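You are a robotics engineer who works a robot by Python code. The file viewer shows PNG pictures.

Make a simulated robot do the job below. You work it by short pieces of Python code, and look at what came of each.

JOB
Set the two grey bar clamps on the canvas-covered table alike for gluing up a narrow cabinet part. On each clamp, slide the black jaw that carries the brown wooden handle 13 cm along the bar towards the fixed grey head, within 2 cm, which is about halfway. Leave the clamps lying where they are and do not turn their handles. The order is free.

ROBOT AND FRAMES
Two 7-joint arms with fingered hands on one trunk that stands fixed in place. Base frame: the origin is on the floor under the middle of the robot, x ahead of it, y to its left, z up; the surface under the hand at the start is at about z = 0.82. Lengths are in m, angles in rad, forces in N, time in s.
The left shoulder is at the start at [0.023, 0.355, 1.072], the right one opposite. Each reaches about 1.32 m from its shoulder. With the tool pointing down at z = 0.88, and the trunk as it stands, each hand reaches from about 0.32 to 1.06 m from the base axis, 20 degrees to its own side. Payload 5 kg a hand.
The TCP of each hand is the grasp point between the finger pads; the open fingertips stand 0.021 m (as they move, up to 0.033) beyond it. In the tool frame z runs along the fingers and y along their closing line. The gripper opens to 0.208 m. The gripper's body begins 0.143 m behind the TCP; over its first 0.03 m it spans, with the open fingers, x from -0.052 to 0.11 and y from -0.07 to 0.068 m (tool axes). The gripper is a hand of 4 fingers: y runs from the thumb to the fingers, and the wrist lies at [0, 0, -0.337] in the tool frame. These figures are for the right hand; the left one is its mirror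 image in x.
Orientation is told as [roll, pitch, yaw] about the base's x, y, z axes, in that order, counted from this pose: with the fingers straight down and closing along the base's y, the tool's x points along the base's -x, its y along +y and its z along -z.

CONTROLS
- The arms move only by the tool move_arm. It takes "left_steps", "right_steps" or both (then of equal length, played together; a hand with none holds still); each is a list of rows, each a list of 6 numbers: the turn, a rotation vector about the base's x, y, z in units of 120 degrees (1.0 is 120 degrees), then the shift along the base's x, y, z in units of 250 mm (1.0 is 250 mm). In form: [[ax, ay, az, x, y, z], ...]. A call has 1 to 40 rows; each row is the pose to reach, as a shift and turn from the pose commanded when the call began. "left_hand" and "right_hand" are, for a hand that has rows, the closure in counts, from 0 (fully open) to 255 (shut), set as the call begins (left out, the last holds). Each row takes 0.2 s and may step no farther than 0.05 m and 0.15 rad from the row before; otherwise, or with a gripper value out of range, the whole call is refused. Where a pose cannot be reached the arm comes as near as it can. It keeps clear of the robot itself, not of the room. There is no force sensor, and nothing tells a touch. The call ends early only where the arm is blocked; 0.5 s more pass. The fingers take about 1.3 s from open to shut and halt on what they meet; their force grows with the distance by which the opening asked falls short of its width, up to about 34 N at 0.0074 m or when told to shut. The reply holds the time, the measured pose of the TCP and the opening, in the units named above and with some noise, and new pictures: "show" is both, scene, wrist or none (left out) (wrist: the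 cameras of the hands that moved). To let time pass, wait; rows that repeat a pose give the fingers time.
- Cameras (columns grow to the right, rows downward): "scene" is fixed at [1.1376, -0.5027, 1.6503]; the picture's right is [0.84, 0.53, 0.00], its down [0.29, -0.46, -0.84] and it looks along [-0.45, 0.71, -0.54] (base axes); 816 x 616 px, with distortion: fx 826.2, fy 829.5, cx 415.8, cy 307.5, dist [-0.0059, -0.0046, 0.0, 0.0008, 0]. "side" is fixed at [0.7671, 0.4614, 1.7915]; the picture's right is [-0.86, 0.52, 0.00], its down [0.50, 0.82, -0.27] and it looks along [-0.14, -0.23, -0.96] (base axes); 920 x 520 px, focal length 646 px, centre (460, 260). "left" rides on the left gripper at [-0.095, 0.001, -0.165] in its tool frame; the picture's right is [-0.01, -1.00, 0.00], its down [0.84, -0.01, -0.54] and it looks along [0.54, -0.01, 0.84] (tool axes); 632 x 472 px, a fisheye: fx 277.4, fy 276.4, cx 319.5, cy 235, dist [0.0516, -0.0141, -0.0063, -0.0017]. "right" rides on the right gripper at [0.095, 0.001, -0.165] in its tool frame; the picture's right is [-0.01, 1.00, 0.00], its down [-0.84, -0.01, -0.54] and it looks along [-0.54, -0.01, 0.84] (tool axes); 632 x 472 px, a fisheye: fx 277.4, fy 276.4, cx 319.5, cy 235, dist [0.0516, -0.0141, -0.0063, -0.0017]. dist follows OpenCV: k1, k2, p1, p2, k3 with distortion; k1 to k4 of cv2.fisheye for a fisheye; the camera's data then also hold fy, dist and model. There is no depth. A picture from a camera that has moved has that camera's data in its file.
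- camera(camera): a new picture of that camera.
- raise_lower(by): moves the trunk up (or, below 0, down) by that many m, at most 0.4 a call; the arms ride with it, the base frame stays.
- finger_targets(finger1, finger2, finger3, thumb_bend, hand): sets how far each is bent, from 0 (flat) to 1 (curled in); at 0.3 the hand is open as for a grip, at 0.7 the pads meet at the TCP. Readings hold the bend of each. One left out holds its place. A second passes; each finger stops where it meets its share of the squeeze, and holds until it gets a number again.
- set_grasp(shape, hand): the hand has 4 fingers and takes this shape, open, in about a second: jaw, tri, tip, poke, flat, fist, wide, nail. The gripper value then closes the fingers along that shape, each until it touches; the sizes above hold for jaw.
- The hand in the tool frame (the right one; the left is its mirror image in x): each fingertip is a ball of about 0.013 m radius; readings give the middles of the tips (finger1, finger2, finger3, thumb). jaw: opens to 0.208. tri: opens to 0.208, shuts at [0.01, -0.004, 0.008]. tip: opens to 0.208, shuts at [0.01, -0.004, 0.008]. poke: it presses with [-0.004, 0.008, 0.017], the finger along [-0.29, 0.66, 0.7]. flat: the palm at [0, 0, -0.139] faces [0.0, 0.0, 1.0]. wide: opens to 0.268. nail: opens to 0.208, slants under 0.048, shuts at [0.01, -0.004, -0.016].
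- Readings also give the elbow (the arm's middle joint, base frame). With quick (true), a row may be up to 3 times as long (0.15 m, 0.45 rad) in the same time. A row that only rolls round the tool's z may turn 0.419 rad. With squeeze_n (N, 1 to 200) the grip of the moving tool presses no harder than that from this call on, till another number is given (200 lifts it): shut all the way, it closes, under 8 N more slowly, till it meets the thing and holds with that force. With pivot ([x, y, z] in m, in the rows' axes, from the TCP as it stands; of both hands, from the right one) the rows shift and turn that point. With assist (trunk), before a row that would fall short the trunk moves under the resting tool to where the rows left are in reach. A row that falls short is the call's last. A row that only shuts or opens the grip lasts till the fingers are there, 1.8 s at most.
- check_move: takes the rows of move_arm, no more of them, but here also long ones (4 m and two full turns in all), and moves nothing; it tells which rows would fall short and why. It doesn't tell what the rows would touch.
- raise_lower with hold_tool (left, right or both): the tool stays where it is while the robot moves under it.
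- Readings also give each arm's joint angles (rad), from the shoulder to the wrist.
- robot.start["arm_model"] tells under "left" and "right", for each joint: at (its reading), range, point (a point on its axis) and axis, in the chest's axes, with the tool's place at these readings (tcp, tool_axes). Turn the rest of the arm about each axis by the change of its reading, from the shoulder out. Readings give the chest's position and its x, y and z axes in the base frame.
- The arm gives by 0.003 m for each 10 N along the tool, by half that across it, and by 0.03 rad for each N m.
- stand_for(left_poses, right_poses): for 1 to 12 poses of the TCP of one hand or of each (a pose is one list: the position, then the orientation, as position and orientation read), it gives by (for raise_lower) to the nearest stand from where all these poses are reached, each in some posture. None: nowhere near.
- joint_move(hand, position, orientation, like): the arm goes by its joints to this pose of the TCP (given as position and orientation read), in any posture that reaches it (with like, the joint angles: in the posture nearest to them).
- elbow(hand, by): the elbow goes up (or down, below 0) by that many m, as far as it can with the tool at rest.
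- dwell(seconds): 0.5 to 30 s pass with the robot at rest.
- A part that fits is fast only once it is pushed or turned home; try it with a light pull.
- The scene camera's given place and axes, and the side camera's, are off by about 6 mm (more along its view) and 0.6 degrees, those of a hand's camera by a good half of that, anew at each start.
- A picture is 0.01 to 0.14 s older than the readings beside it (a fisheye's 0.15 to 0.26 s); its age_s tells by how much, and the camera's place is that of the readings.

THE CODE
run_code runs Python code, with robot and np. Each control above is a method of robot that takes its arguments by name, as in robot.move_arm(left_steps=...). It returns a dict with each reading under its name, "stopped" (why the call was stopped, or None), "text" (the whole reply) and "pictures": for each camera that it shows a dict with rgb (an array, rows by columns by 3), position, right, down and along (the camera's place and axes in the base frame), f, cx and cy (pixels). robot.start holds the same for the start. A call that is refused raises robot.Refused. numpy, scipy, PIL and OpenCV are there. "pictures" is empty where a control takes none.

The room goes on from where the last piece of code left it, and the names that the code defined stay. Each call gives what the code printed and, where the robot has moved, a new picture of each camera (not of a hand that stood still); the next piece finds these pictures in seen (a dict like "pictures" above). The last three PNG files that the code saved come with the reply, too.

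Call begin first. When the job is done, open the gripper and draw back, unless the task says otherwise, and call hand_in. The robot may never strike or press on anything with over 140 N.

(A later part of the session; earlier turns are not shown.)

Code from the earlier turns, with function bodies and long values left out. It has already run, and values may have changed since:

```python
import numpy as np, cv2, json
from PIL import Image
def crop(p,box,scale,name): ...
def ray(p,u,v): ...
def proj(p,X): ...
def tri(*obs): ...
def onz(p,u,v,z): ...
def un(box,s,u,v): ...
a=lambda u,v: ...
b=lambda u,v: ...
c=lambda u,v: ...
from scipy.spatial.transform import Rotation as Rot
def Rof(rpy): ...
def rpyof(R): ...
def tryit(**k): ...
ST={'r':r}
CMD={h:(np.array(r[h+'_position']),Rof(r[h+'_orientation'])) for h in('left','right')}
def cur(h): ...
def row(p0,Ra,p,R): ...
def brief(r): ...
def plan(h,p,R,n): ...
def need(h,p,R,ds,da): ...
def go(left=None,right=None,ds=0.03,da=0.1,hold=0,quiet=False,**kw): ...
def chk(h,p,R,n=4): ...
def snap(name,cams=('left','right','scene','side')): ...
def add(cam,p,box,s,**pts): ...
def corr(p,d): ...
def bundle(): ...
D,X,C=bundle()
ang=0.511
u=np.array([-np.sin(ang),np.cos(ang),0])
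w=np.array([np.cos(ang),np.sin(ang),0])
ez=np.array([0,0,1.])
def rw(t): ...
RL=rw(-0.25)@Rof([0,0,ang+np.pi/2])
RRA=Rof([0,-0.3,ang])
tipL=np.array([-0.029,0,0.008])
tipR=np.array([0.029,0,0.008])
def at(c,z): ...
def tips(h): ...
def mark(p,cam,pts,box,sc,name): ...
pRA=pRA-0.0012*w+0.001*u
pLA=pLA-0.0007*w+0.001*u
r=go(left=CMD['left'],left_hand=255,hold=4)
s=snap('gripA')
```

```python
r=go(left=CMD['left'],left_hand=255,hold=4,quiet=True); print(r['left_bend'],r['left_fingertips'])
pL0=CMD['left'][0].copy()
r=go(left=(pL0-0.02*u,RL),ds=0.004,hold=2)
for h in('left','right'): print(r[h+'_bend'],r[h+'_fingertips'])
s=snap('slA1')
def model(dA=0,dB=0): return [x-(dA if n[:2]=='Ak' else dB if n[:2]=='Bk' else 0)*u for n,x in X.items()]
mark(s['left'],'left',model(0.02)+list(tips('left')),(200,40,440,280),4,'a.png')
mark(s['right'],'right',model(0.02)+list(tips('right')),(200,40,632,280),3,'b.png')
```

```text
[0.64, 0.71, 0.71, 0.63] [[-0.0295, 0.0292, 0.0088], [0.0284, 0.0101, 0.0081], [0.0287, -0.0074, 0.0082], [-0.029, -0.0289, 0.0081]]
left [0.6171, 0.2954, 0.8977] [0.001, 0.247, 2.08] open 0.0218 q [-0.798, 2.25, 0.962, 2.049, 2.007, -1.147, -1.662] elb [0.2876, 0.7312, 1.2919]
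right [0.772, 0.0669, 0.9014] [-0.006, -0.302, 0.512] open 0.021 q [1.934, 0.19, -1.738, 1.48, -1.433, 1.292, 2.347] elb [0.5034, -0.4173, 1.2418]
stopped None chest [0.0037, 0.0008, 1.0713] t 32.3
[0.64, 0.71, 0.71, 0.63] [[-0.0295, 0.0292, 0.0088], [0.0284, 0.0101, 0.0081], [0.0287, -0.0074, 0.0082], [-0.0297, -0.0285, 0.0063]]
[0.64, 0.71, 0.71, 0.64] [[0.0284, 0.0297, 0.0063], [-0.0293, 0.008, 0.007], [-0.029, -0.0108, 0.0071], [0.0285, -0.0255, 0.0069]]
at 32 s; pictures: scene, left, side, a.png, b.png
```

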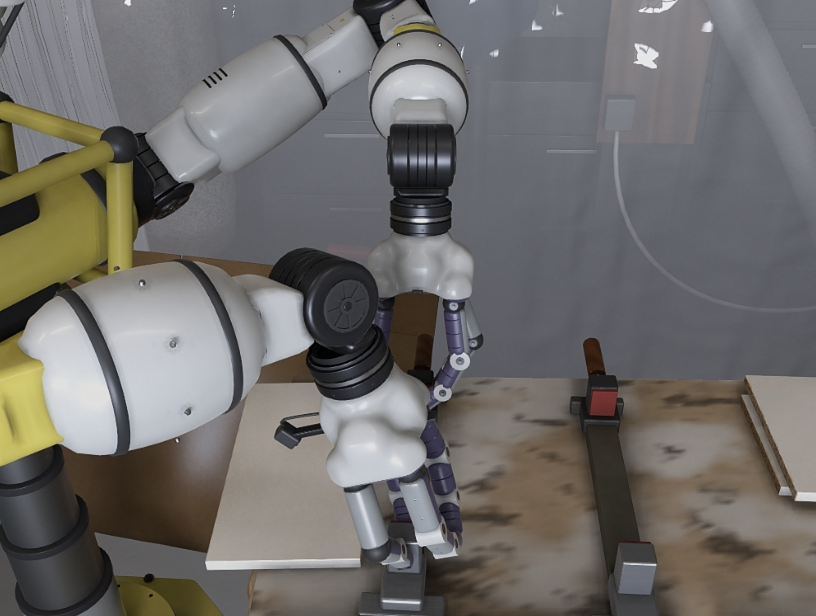

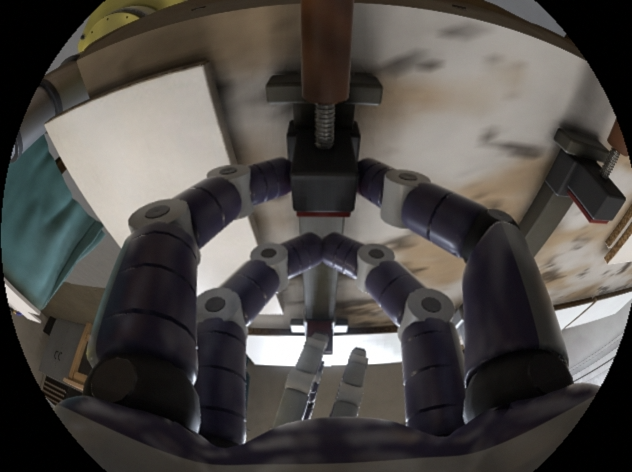

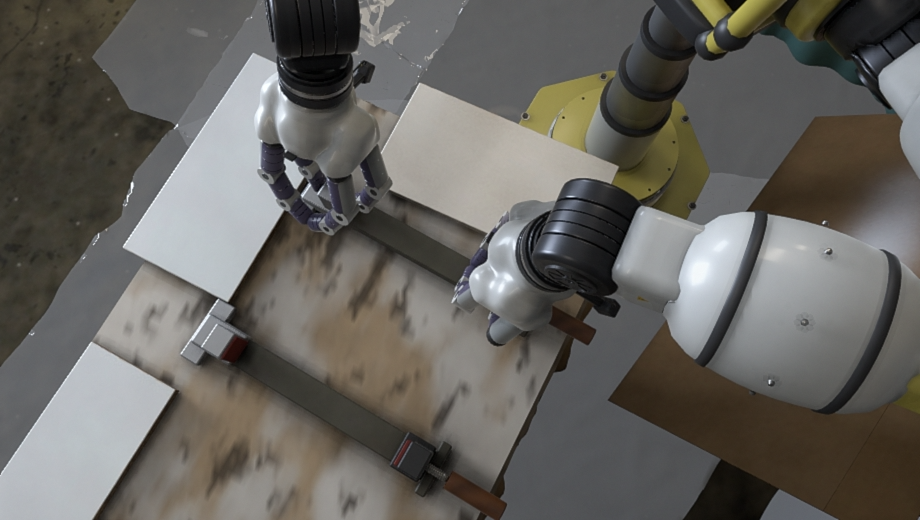

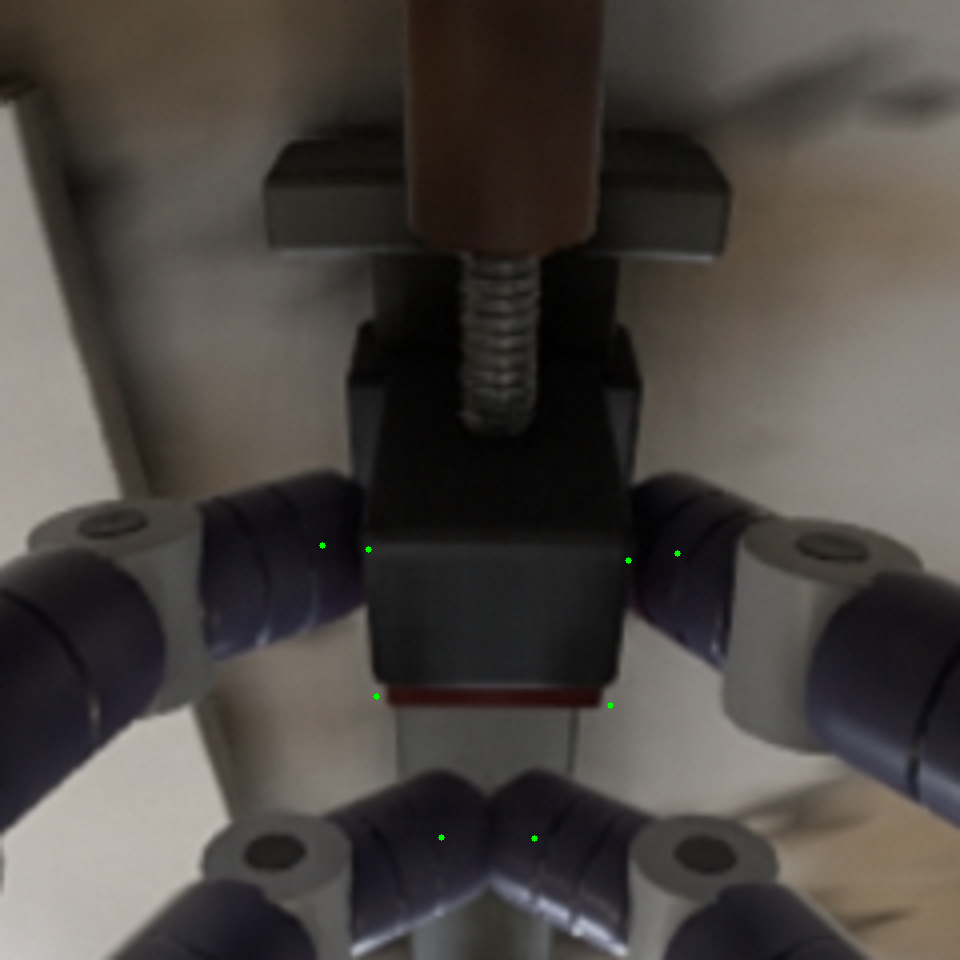

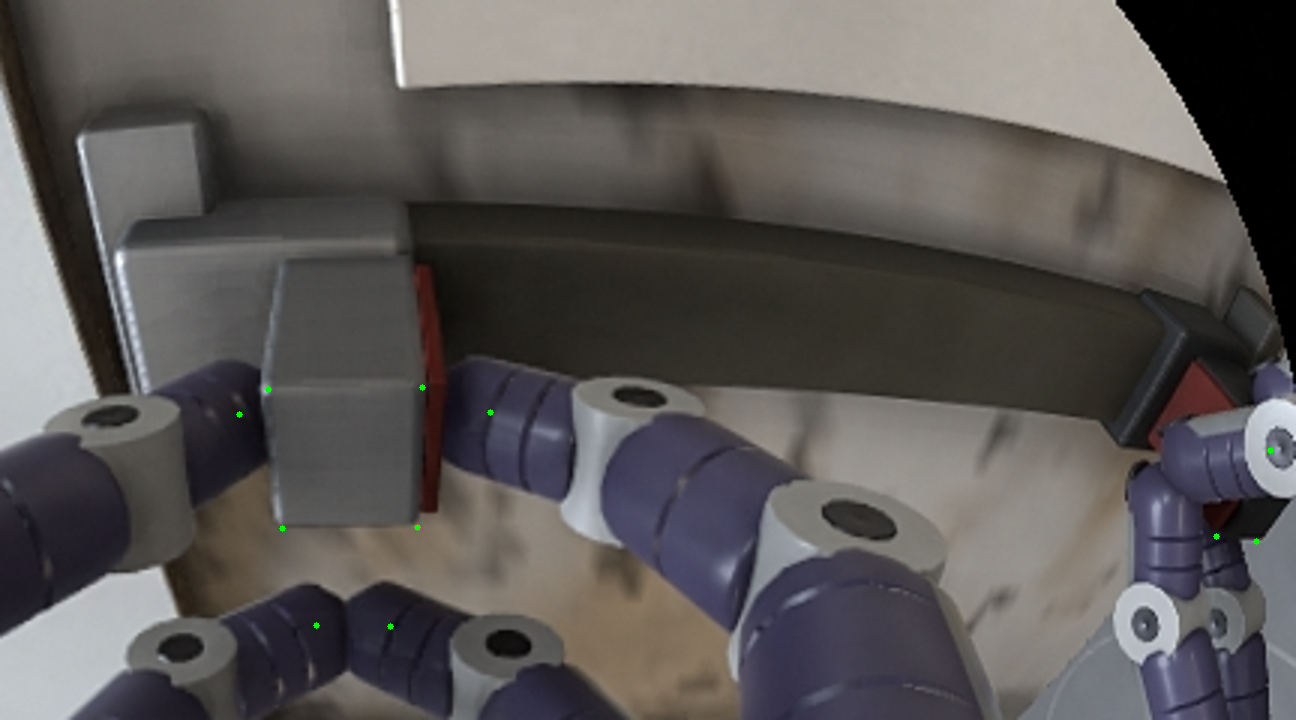

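```python
chk('left',pL0-0.132*u,RL)
r=go(left=(pL0-0.10*u,RL),ds=0.006,hold=2)
s=snap('slA2')
print('travel',-(cur('left')[0]-pL0)@u,'side',(cur('left')[0]-pL0)@w)
mark(s['left'],'left',model(0.098)+list(tips('left')),(200,0,440,400),2.5,'a.png')
mark(s['right'],'right',model(0.098)+list(tips('right')),(200,40,632,400),2.5,'b.png')
```

```text
left [0.671 0.196 0.899] [-0.    0.25  2.08] -> every row is in reach
left fingertips at the last pose, as now bent (base frame): [[0.632, 0.203, 0.883], [0.677, 0.164, 0.898], [0.693, 0.173, 0.898], [0.683, 0.233, 0.884]]
left [0.6553, 0.2244, 0.8981] [0.001, 0.247, 2.08] open 0.0218 q [-0.866, 2.41, 1.007, 1.946, 2.032, -1.1, -1.618] elb [0.3446, 0.6734, 1.311]
right [0.772, 0.0669, 0.9014] [-0.006, -0.302, 0.512] open 0.021 q [1.932, 0.19, -1.74, 1.48, -1.435, 1.292, 2.347] elb [0.501, -0.4147, 1.2399]
stopped None chest [0.0022, 0.0, 1.0729] t 35.6
travel 0.09913213226448983 side 0.0004111775511554287
at 36 s; pictures: scene, left, side, a.png, b.png
```

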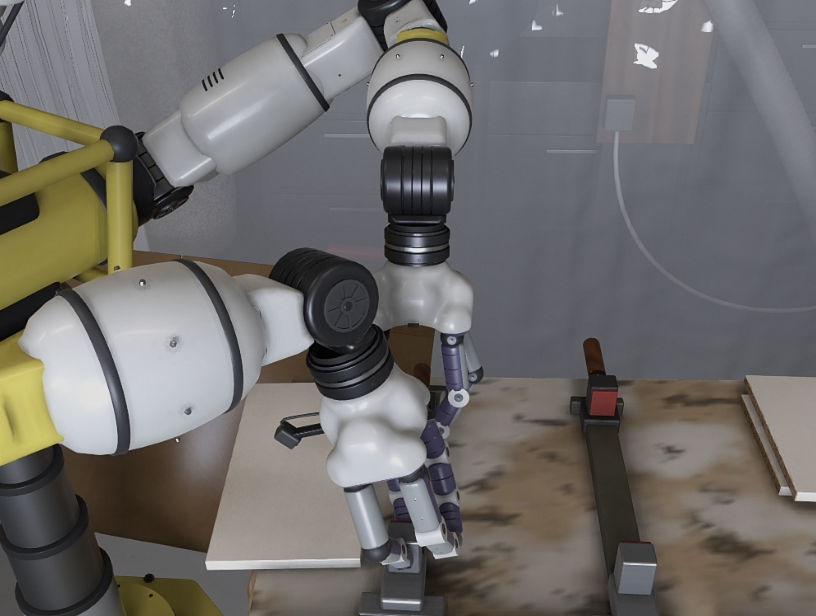

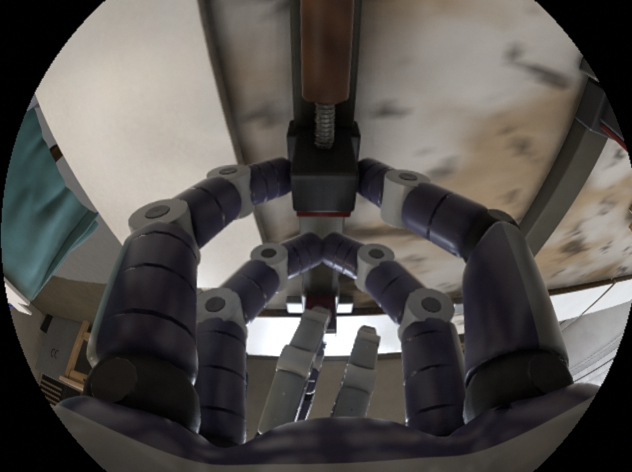

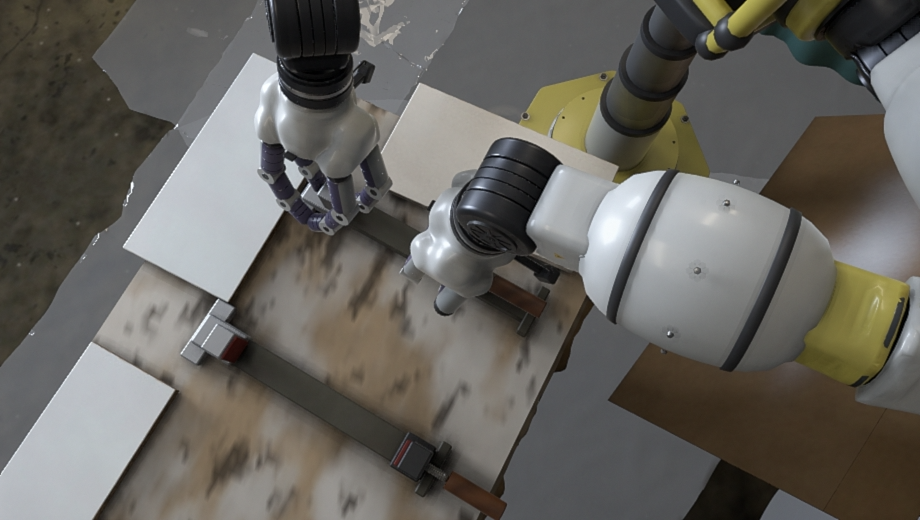

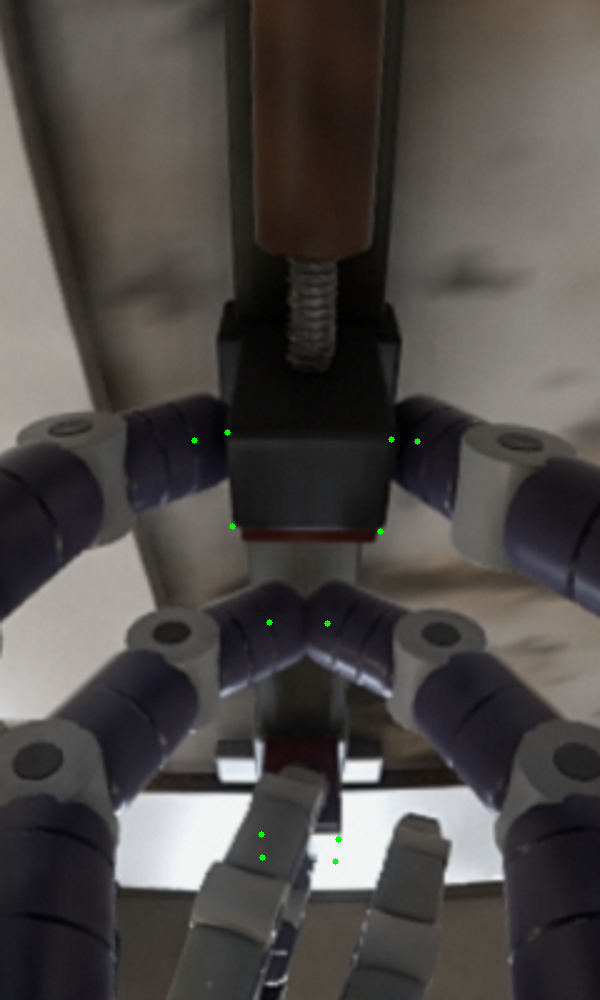

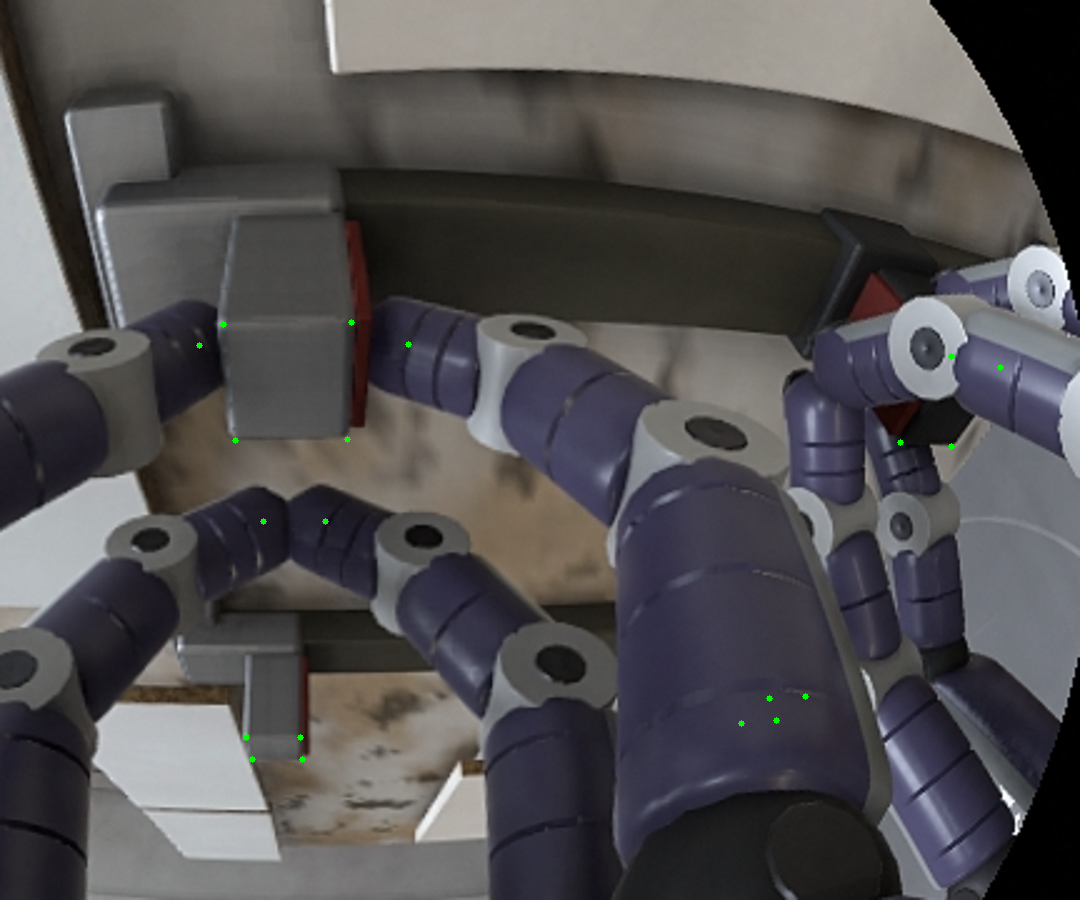

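```python
r=go(left=(pL0-0.132*u,RL),ds=0.005,hold=2)
print('travel',-(cur('left')[0]-pL0)@u,'side',(cur('left')[0]-pL0)@w)
s=snap('slA3')
r=go(left=CMD['left'],left_hand=165,hold=5,quiet=True); print(r['left_opening'])
r=go(right=CMD['right'],right_hand=170,hold=5,quiet=True); print(r['right_opening'])
r=go(left=(CMD['left'][0]+0.05*ez,RL),right=(CMD['right'][0]+0.05*ez,RRA),ds=0.01,quiet=True)
r=go(left=(CMD['left'][0]+0.05*ez+0.05*u,RL),right=(CMD['right'][0]+0.06*ez,RRA),ds=0.02,hold=2)
s=snap('doneA')
mark(s['left'],'left',model(0.13),(200,0,440,400),2.5,'a.png')
mark(s['right'],'right',model(0.13),(200,40,632,400),2.5,'b.png')
```

```text
left [0.6706, 0.1969, 0.8978] [0.001, 0.245, 2.08] open 0.0219 q [-0.888, 2.475, 1.019, 1.897, 2.046, -1.087, -1.607] elb [0.3636, 0.6458, 1.3188]
right [0.772, 0.0668, 0.9014] [-0.006, -0.302, 0.512] open 0.021 q [1.932, 0.19, -1.74, 1.48, -1.435, 1.292, 2.347] elb [0.501, -0.4147, 1.2399]
stopped None chest [0.0022, -0.0001, 1.0729] t 37.5
travel 0.13060163048395454 side 0.00030782468420447324
0.0739
0.0713
left [0.6473, 0.2373, 0.9985] [-0.001, 0.25, 2.079] open 0.0739 q [-0.771, 2.384, 1.077, 1.887, 2.142, -1.25, -1.669] elb [0.3109, 0.6832, 1.338]
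right [0.7708, 0.0693, 1.0117] [-0.005, -0.301, 0.51] open 0.0713 q [2.028, 0.168, -1.67, 1.381, -1.333, 1.407, 2.276] elb [0.4826, -0.4037, 1.2893]
stopped None chest [0.0023, -0.0002, 1.0733] t 45.6
at 46 s; pictures: scene, right, left, side, a.png, b.png
```

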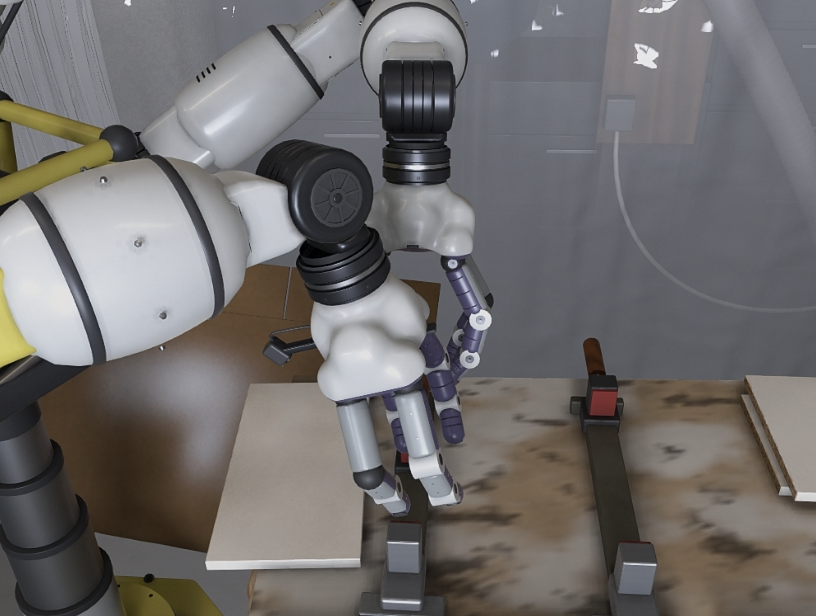

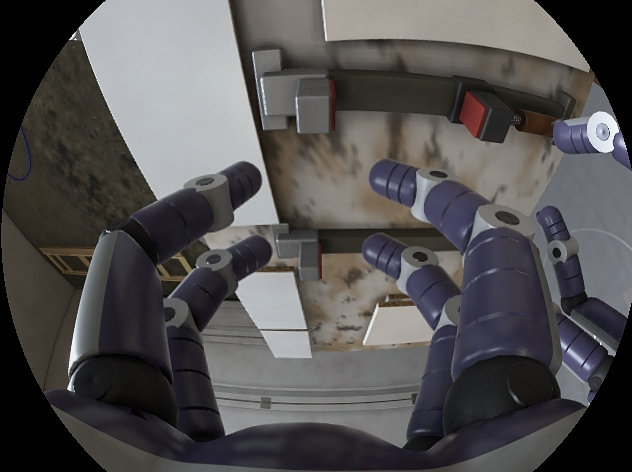

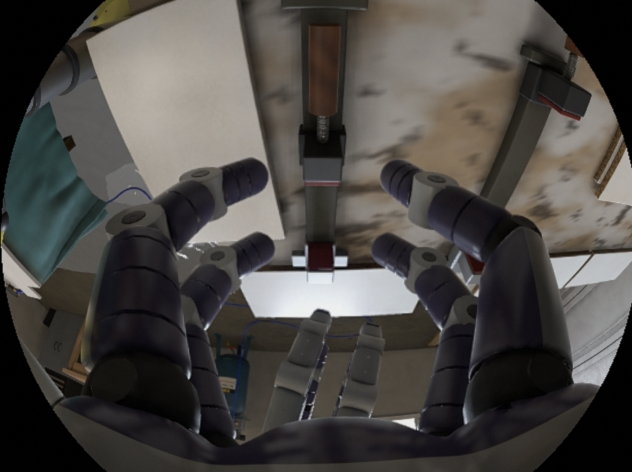

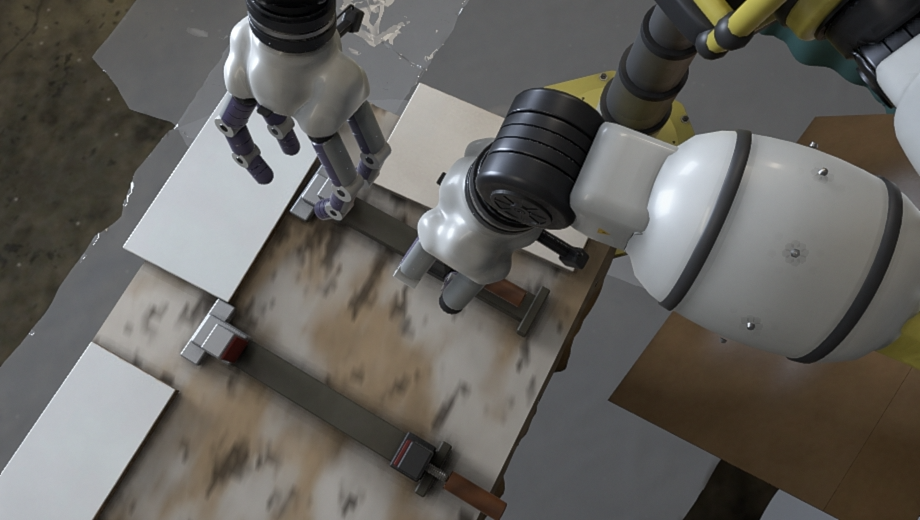

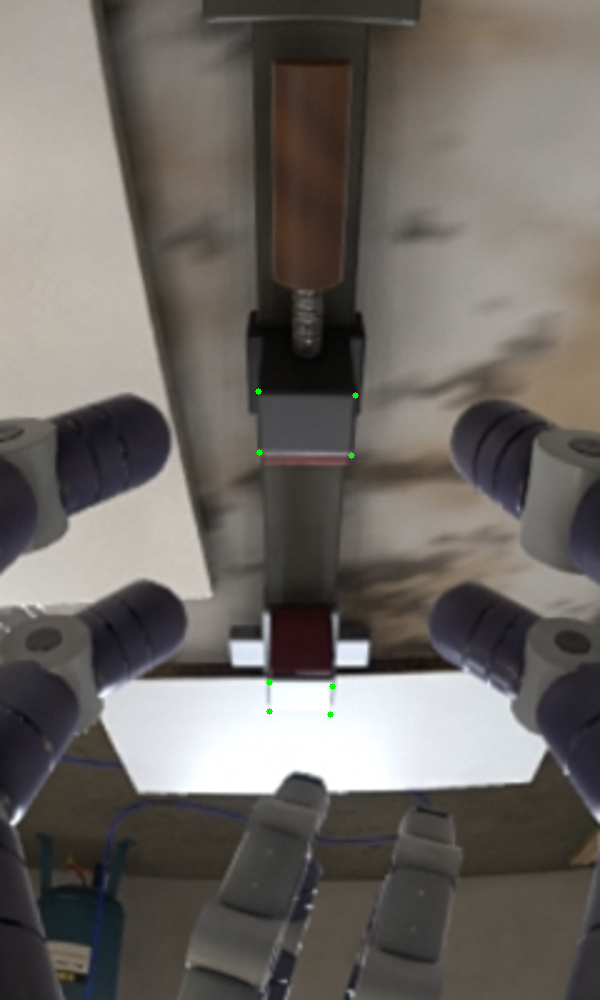

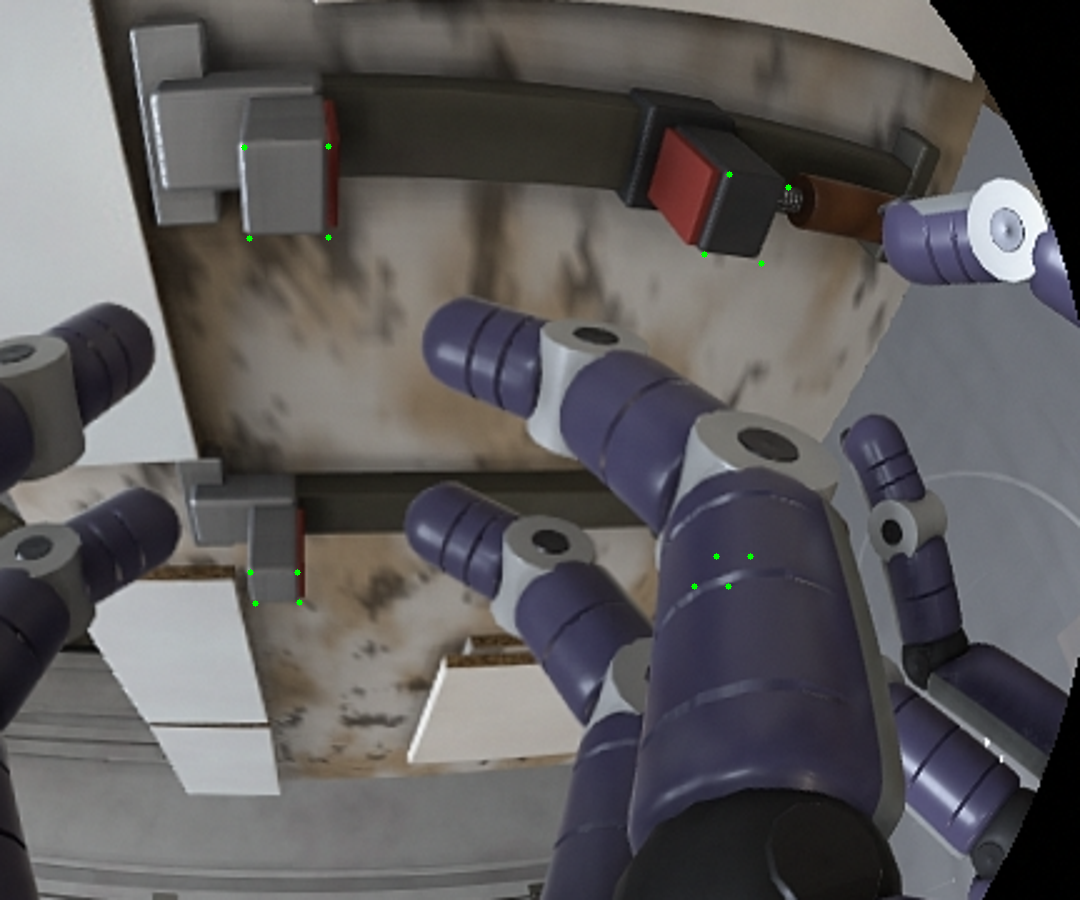

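```python
def chkpath(h,poses,n=4):
    p0,Ra=CMD[h]; rows=[]; pp,RR=p0,Ra
    for p,R in poses:
        rv=Rot.from_matrix(R@RR.T).as_rotvec()
        for s_ in np.arange(1,n+1)/n:
            rows.append([float(x) for x in row(p0,Ra,pp+(p-pp)*s_,Rot.from_rotvec(rv*s_).as_matrix()@RR)])
        pp,RR=p,R
    print(h,robot.check_move(**{h+'_steps':rows})['text'].split('\n')[0])
for t in(0.25,0.4,0.5,0.6):
    R=rw(-t)@Rof([0,0,ang+np.pi/2]); p=at(C['Bk'],0.884)-R@tipL
    print(t,end=' '); chkpath('left',[(p+0.1*ez,R),(p,R),(p-0.14*u,R),(p-0.14*u+0.06*ez,R)])
for t in(0.6,0.7,0.8,0.9):
    R=Rof([0,-t,ang]); p=at(C['Bg']+0.003*u,0.885)-R@tipR
    print(t,end=' '); chkpath('right',[(p+0.1*ez,R),(p,R),(p+0.01*w,R)])
```

```text
0.25 left left hand would fall short: row 12, 13, 14, 15, 16 (row 12: joint 1, 2 at its end (1 is at the shoulder); short by 0.024 m and 0.0 rad; another posture of the arm reaches the last pose; with assist the robot looks for a place from which the rows are in reach)
0.4 left every row is in reach
0.5 left every row is in reach
0.6 left every row is in reach
0.6 right every row is in reach
0.7 right every row is in reach
0.8 right every row is in reach
0.9 right every row is in reach
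at 46 s; pictures: scene, side
```

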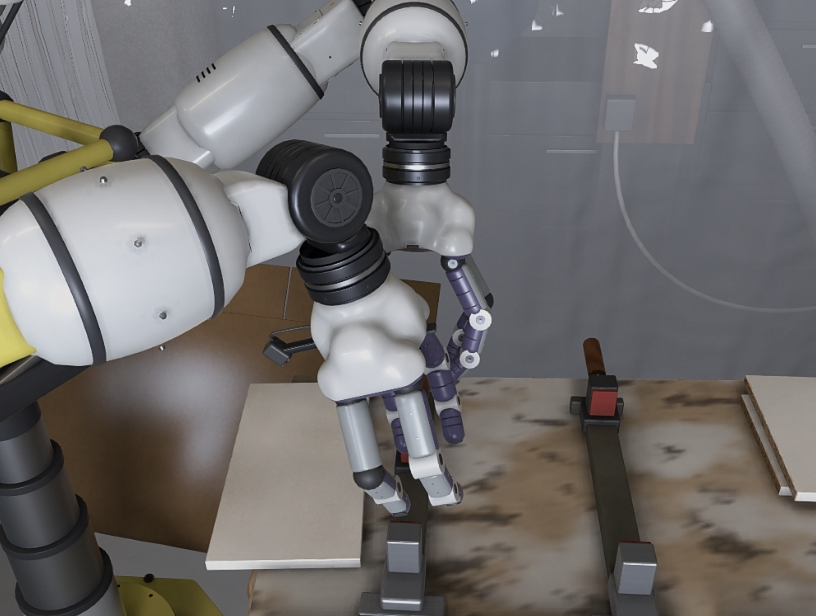

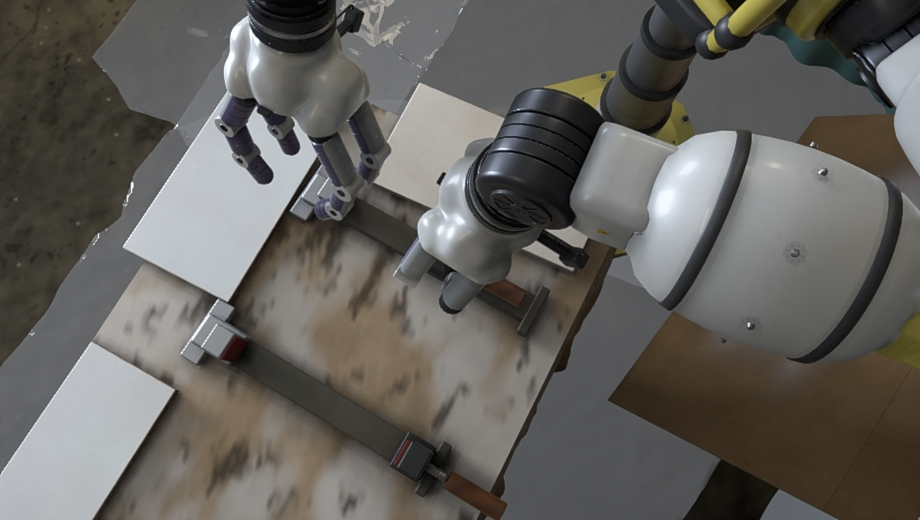

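```python
RLB=rw(-0.5)@Rof([0,0,ang+np.pi/2]); RRB=Rof([0,-0.68,ang])
pLB=at(C['Bk'],0.884)-RLB@tipL+0.001*u
pRB=at(C['Bg']+0.003*u,0.885)-RRB@tipR-0.001*w
r=go(left=(pLB+0.11*ez,RLB),right=(pRB+0.11*ez,RRB),ds=0.025,da=0.06,left_hand=160,right_hand=165,quiet=True)
r=go(left=(pLB+0.045*ez,RLB),right=(pRB+0.045*ez,RRB),ds=0.012,hold=2)
print(tips('left'),tips('right'),sep='\n')
s=snap('preB')
mark(s['left'],'left',model(0.13)+list(tips('left')),(200,40,440,280),4,'a.png')
mark(s['right'],'right',model(0.13)+list(tips('right')),(200,40,440,280),4,'b.png')
```

```text
left [0.8469, 0.4333, 0.9494] [0.001, 0.497, 2.084] open 0.0771 q [-0.953, 2.264, 0.969, 1.41, 2.279, -1.136, -2.299] elb [0.3242, 0.7315, 1.253]
right [1.0079, 0.1822, 0.9558] [-0.003, -0.678, 0.514] open 0.0754 q [1.836, -0.08, -1.733, 0.869, -1.574, 0.986, 2.08] elb [0.5145, -0.2778, 1.1921]
stopped None chest [0.0019, -0.0003, 1.0724] t 50.5
[[0.7916 0.4276 0.9286]
 [0.8169 0.3823 0.9569]
 [0.9062 0.4334 0.9562]
 [0.8803 0.478  0.9287]]
[[0.9676 0.2172 0.9316]
 [1.0074 0.238  0.9677]
 [1.0569 0.1526 0.9677]
 [1.0176 0.1303 0.9314]]
at 50 s; pictures: scene, right, left, side, a.png, b.png
```

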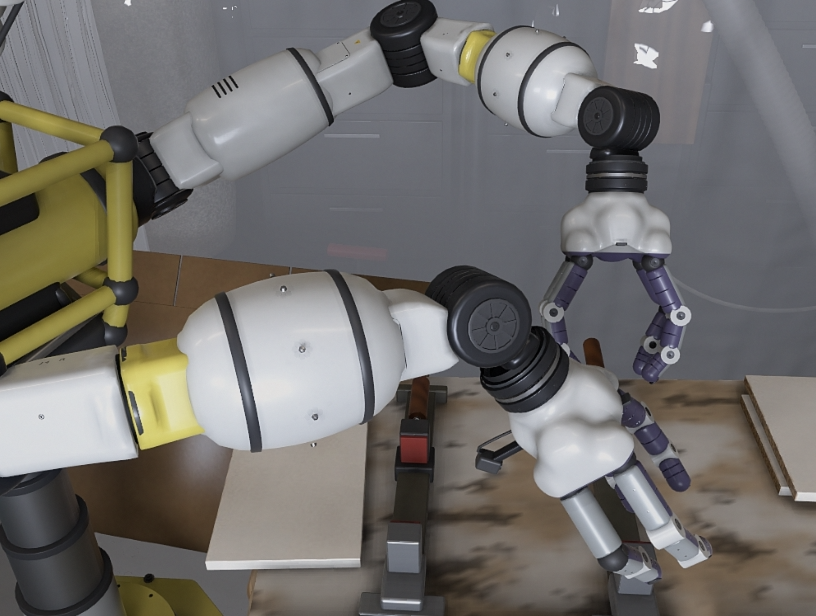

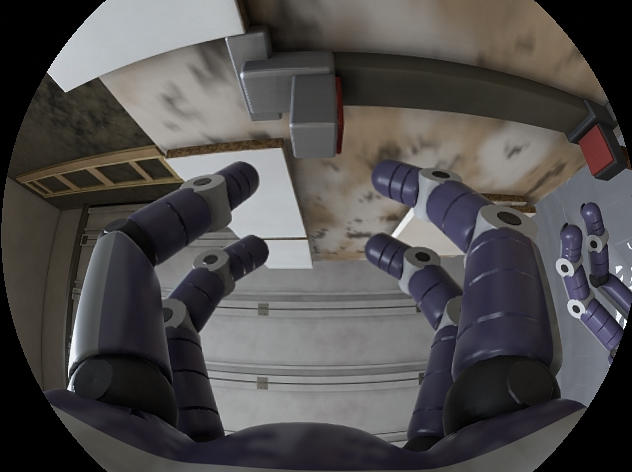

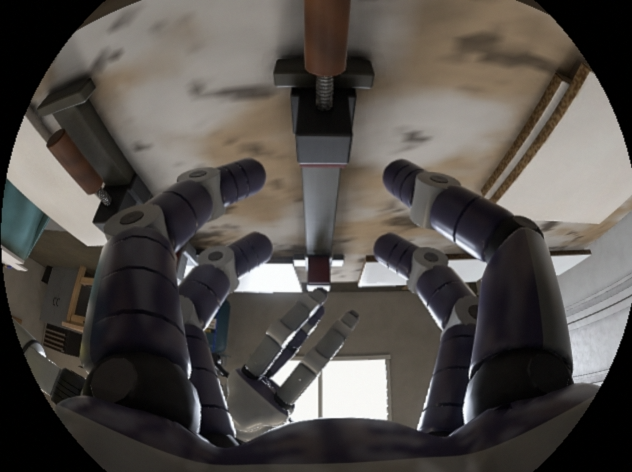

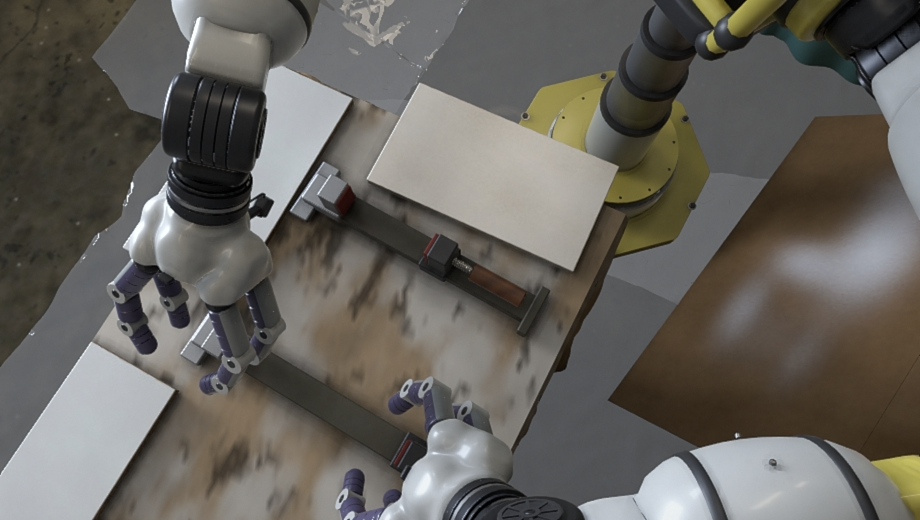

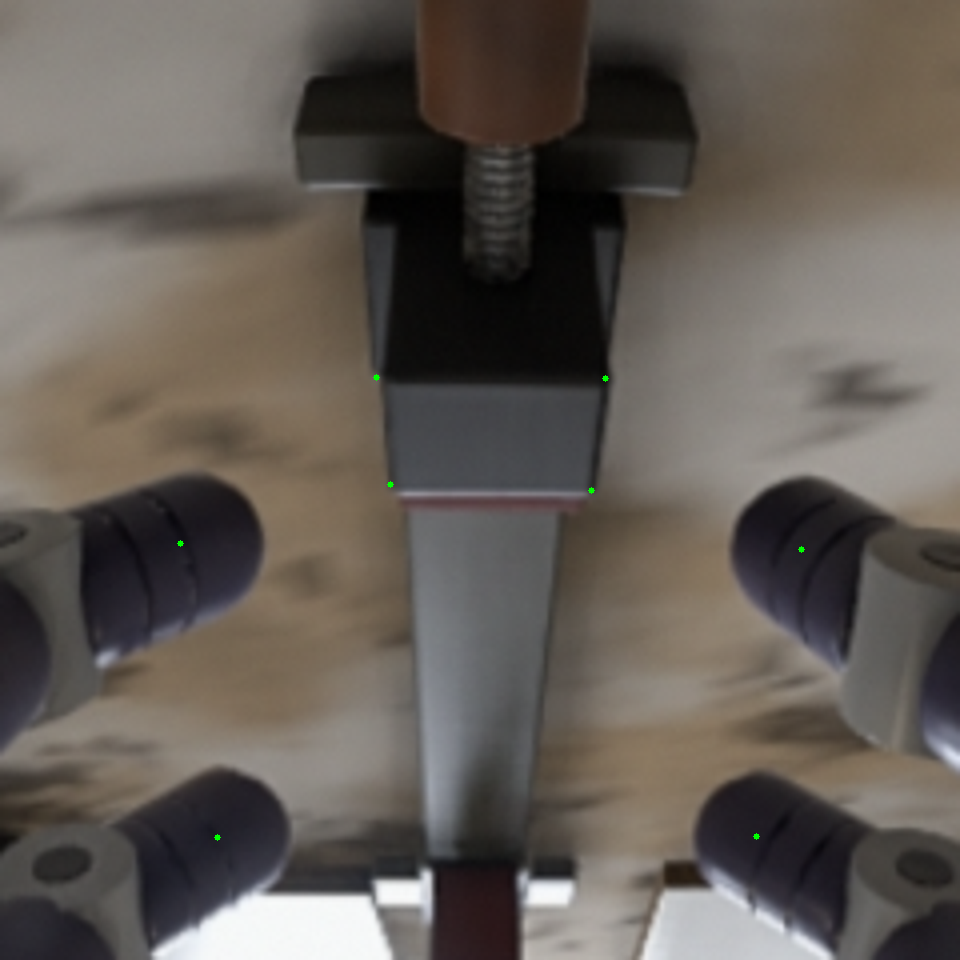

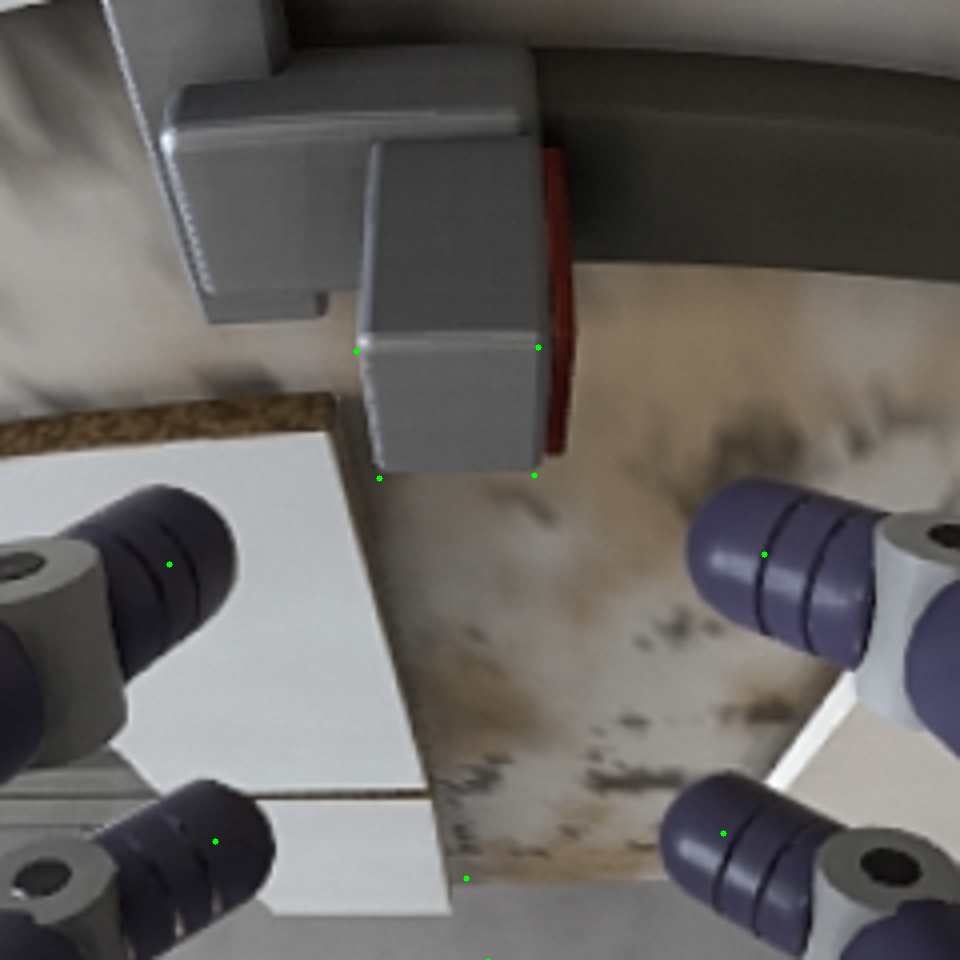

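```python
r=go(left=(pLB,RLB),right=(pRB-0.0015*ez,RRB),ds=0.008,hold=2)
print(tips('left'),tips('right'),sep='\n')
ok=r['stopped'] is None and all(np.linalg.norm(cur(h)[0]-CMD[h][0])<0.004 for h in CMD)
if ok:
    r=go(right=CMD['right'],right_hand=195,hold=2,quiet=True)
    r=go(right=CMD['right'],right_hand=255,hold=5,quiet=True)
    r=go(left=CMD['left'],left_hand=192,hold=2,quiet=True)
    r=go(left=CMD['left'],left_hand=255,hold=10)
    for h in('left','right'): print(r[h+'_bend'],r[h+'_fingertips'])
s=snap('gripB')
mark(s['left'],'left',model(0.13)+list(tips('left')),(200,40,440,280),4,'a.png')
mark(s['right'],'right',model(0.13)+list(tips('right')),(200,40,440,280),4,'b.png')
```

```text
left [0.848, 0.4317, 0.9039] [0.001, 0.497, 2.084] open 0.0771 q [-0.997, 2.251, 0.955, 1.438, 2.26, -1.075, -2.306] elb [0.3264, 0.7342, 1.2366]
right [1.0078, 0.181, 0.909] [-0.004, -0.681, 0.518] open 0.0754 q [1.798, -0.068, -1.761, 0.908, -1.614, 0.941, 2.124] elb [0.5194, -0.2836, 1.1752]
stopped None chest [0.002, -0.0003, 1.0725] t 52.2
[[0.7927 0.426  0.8831]
 [0.818  0.3807 0.9114]
 [0.9073 0.4318 0.9107]
 [0.8814 0.4764 0.8832]]
[[0.9675 0.2159 0.8847]
 [1.007  0.2368 0.921 ]
 [1.0569 0.1515 0.9211]
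 [1.0177 0.1292 0.8846]]
left [0.8481, 0.4318, 0.9025] [0.003, 0.5, 2.084] open 0.0222 q [-0.998, 2.25, 0.955, 1.44, 2.26, -1.073, -2.307] elb [0.3255, 0.7361, 1.2394]
right [1.0072, 0.1816, 0.9085] [-0.006, -0.682, 0.517] open 0.0215 q [1.798, -0.068, -1.763, 0.906, -1.616, 0.941, 2.122] elb [0.5194, -0.2836, 1.1752]
stopped None chest [0.0024, -0.0002, 1.0724] t 60.3
[0.64, 0.71, 0.71, 0.63] [[-0.0294, 0.0298, 0.0083], [0.0294, 0.0114, 0.0066], [0.0292, -0.0077, 0.0086], [-0.0297, -0.0281, 0.0079]]
[0.64, 0.71, 0.71, 0.64] [[0.0291, 0.0284, 0.0076], [-0.0283, 0.0097, 0.0068], [-0.0288, -0.0091, 0.0069], [0.0295, -0.026, 0.0069]]
at 60 s; pictures: scene, right, left, side, a.png, b.png
```

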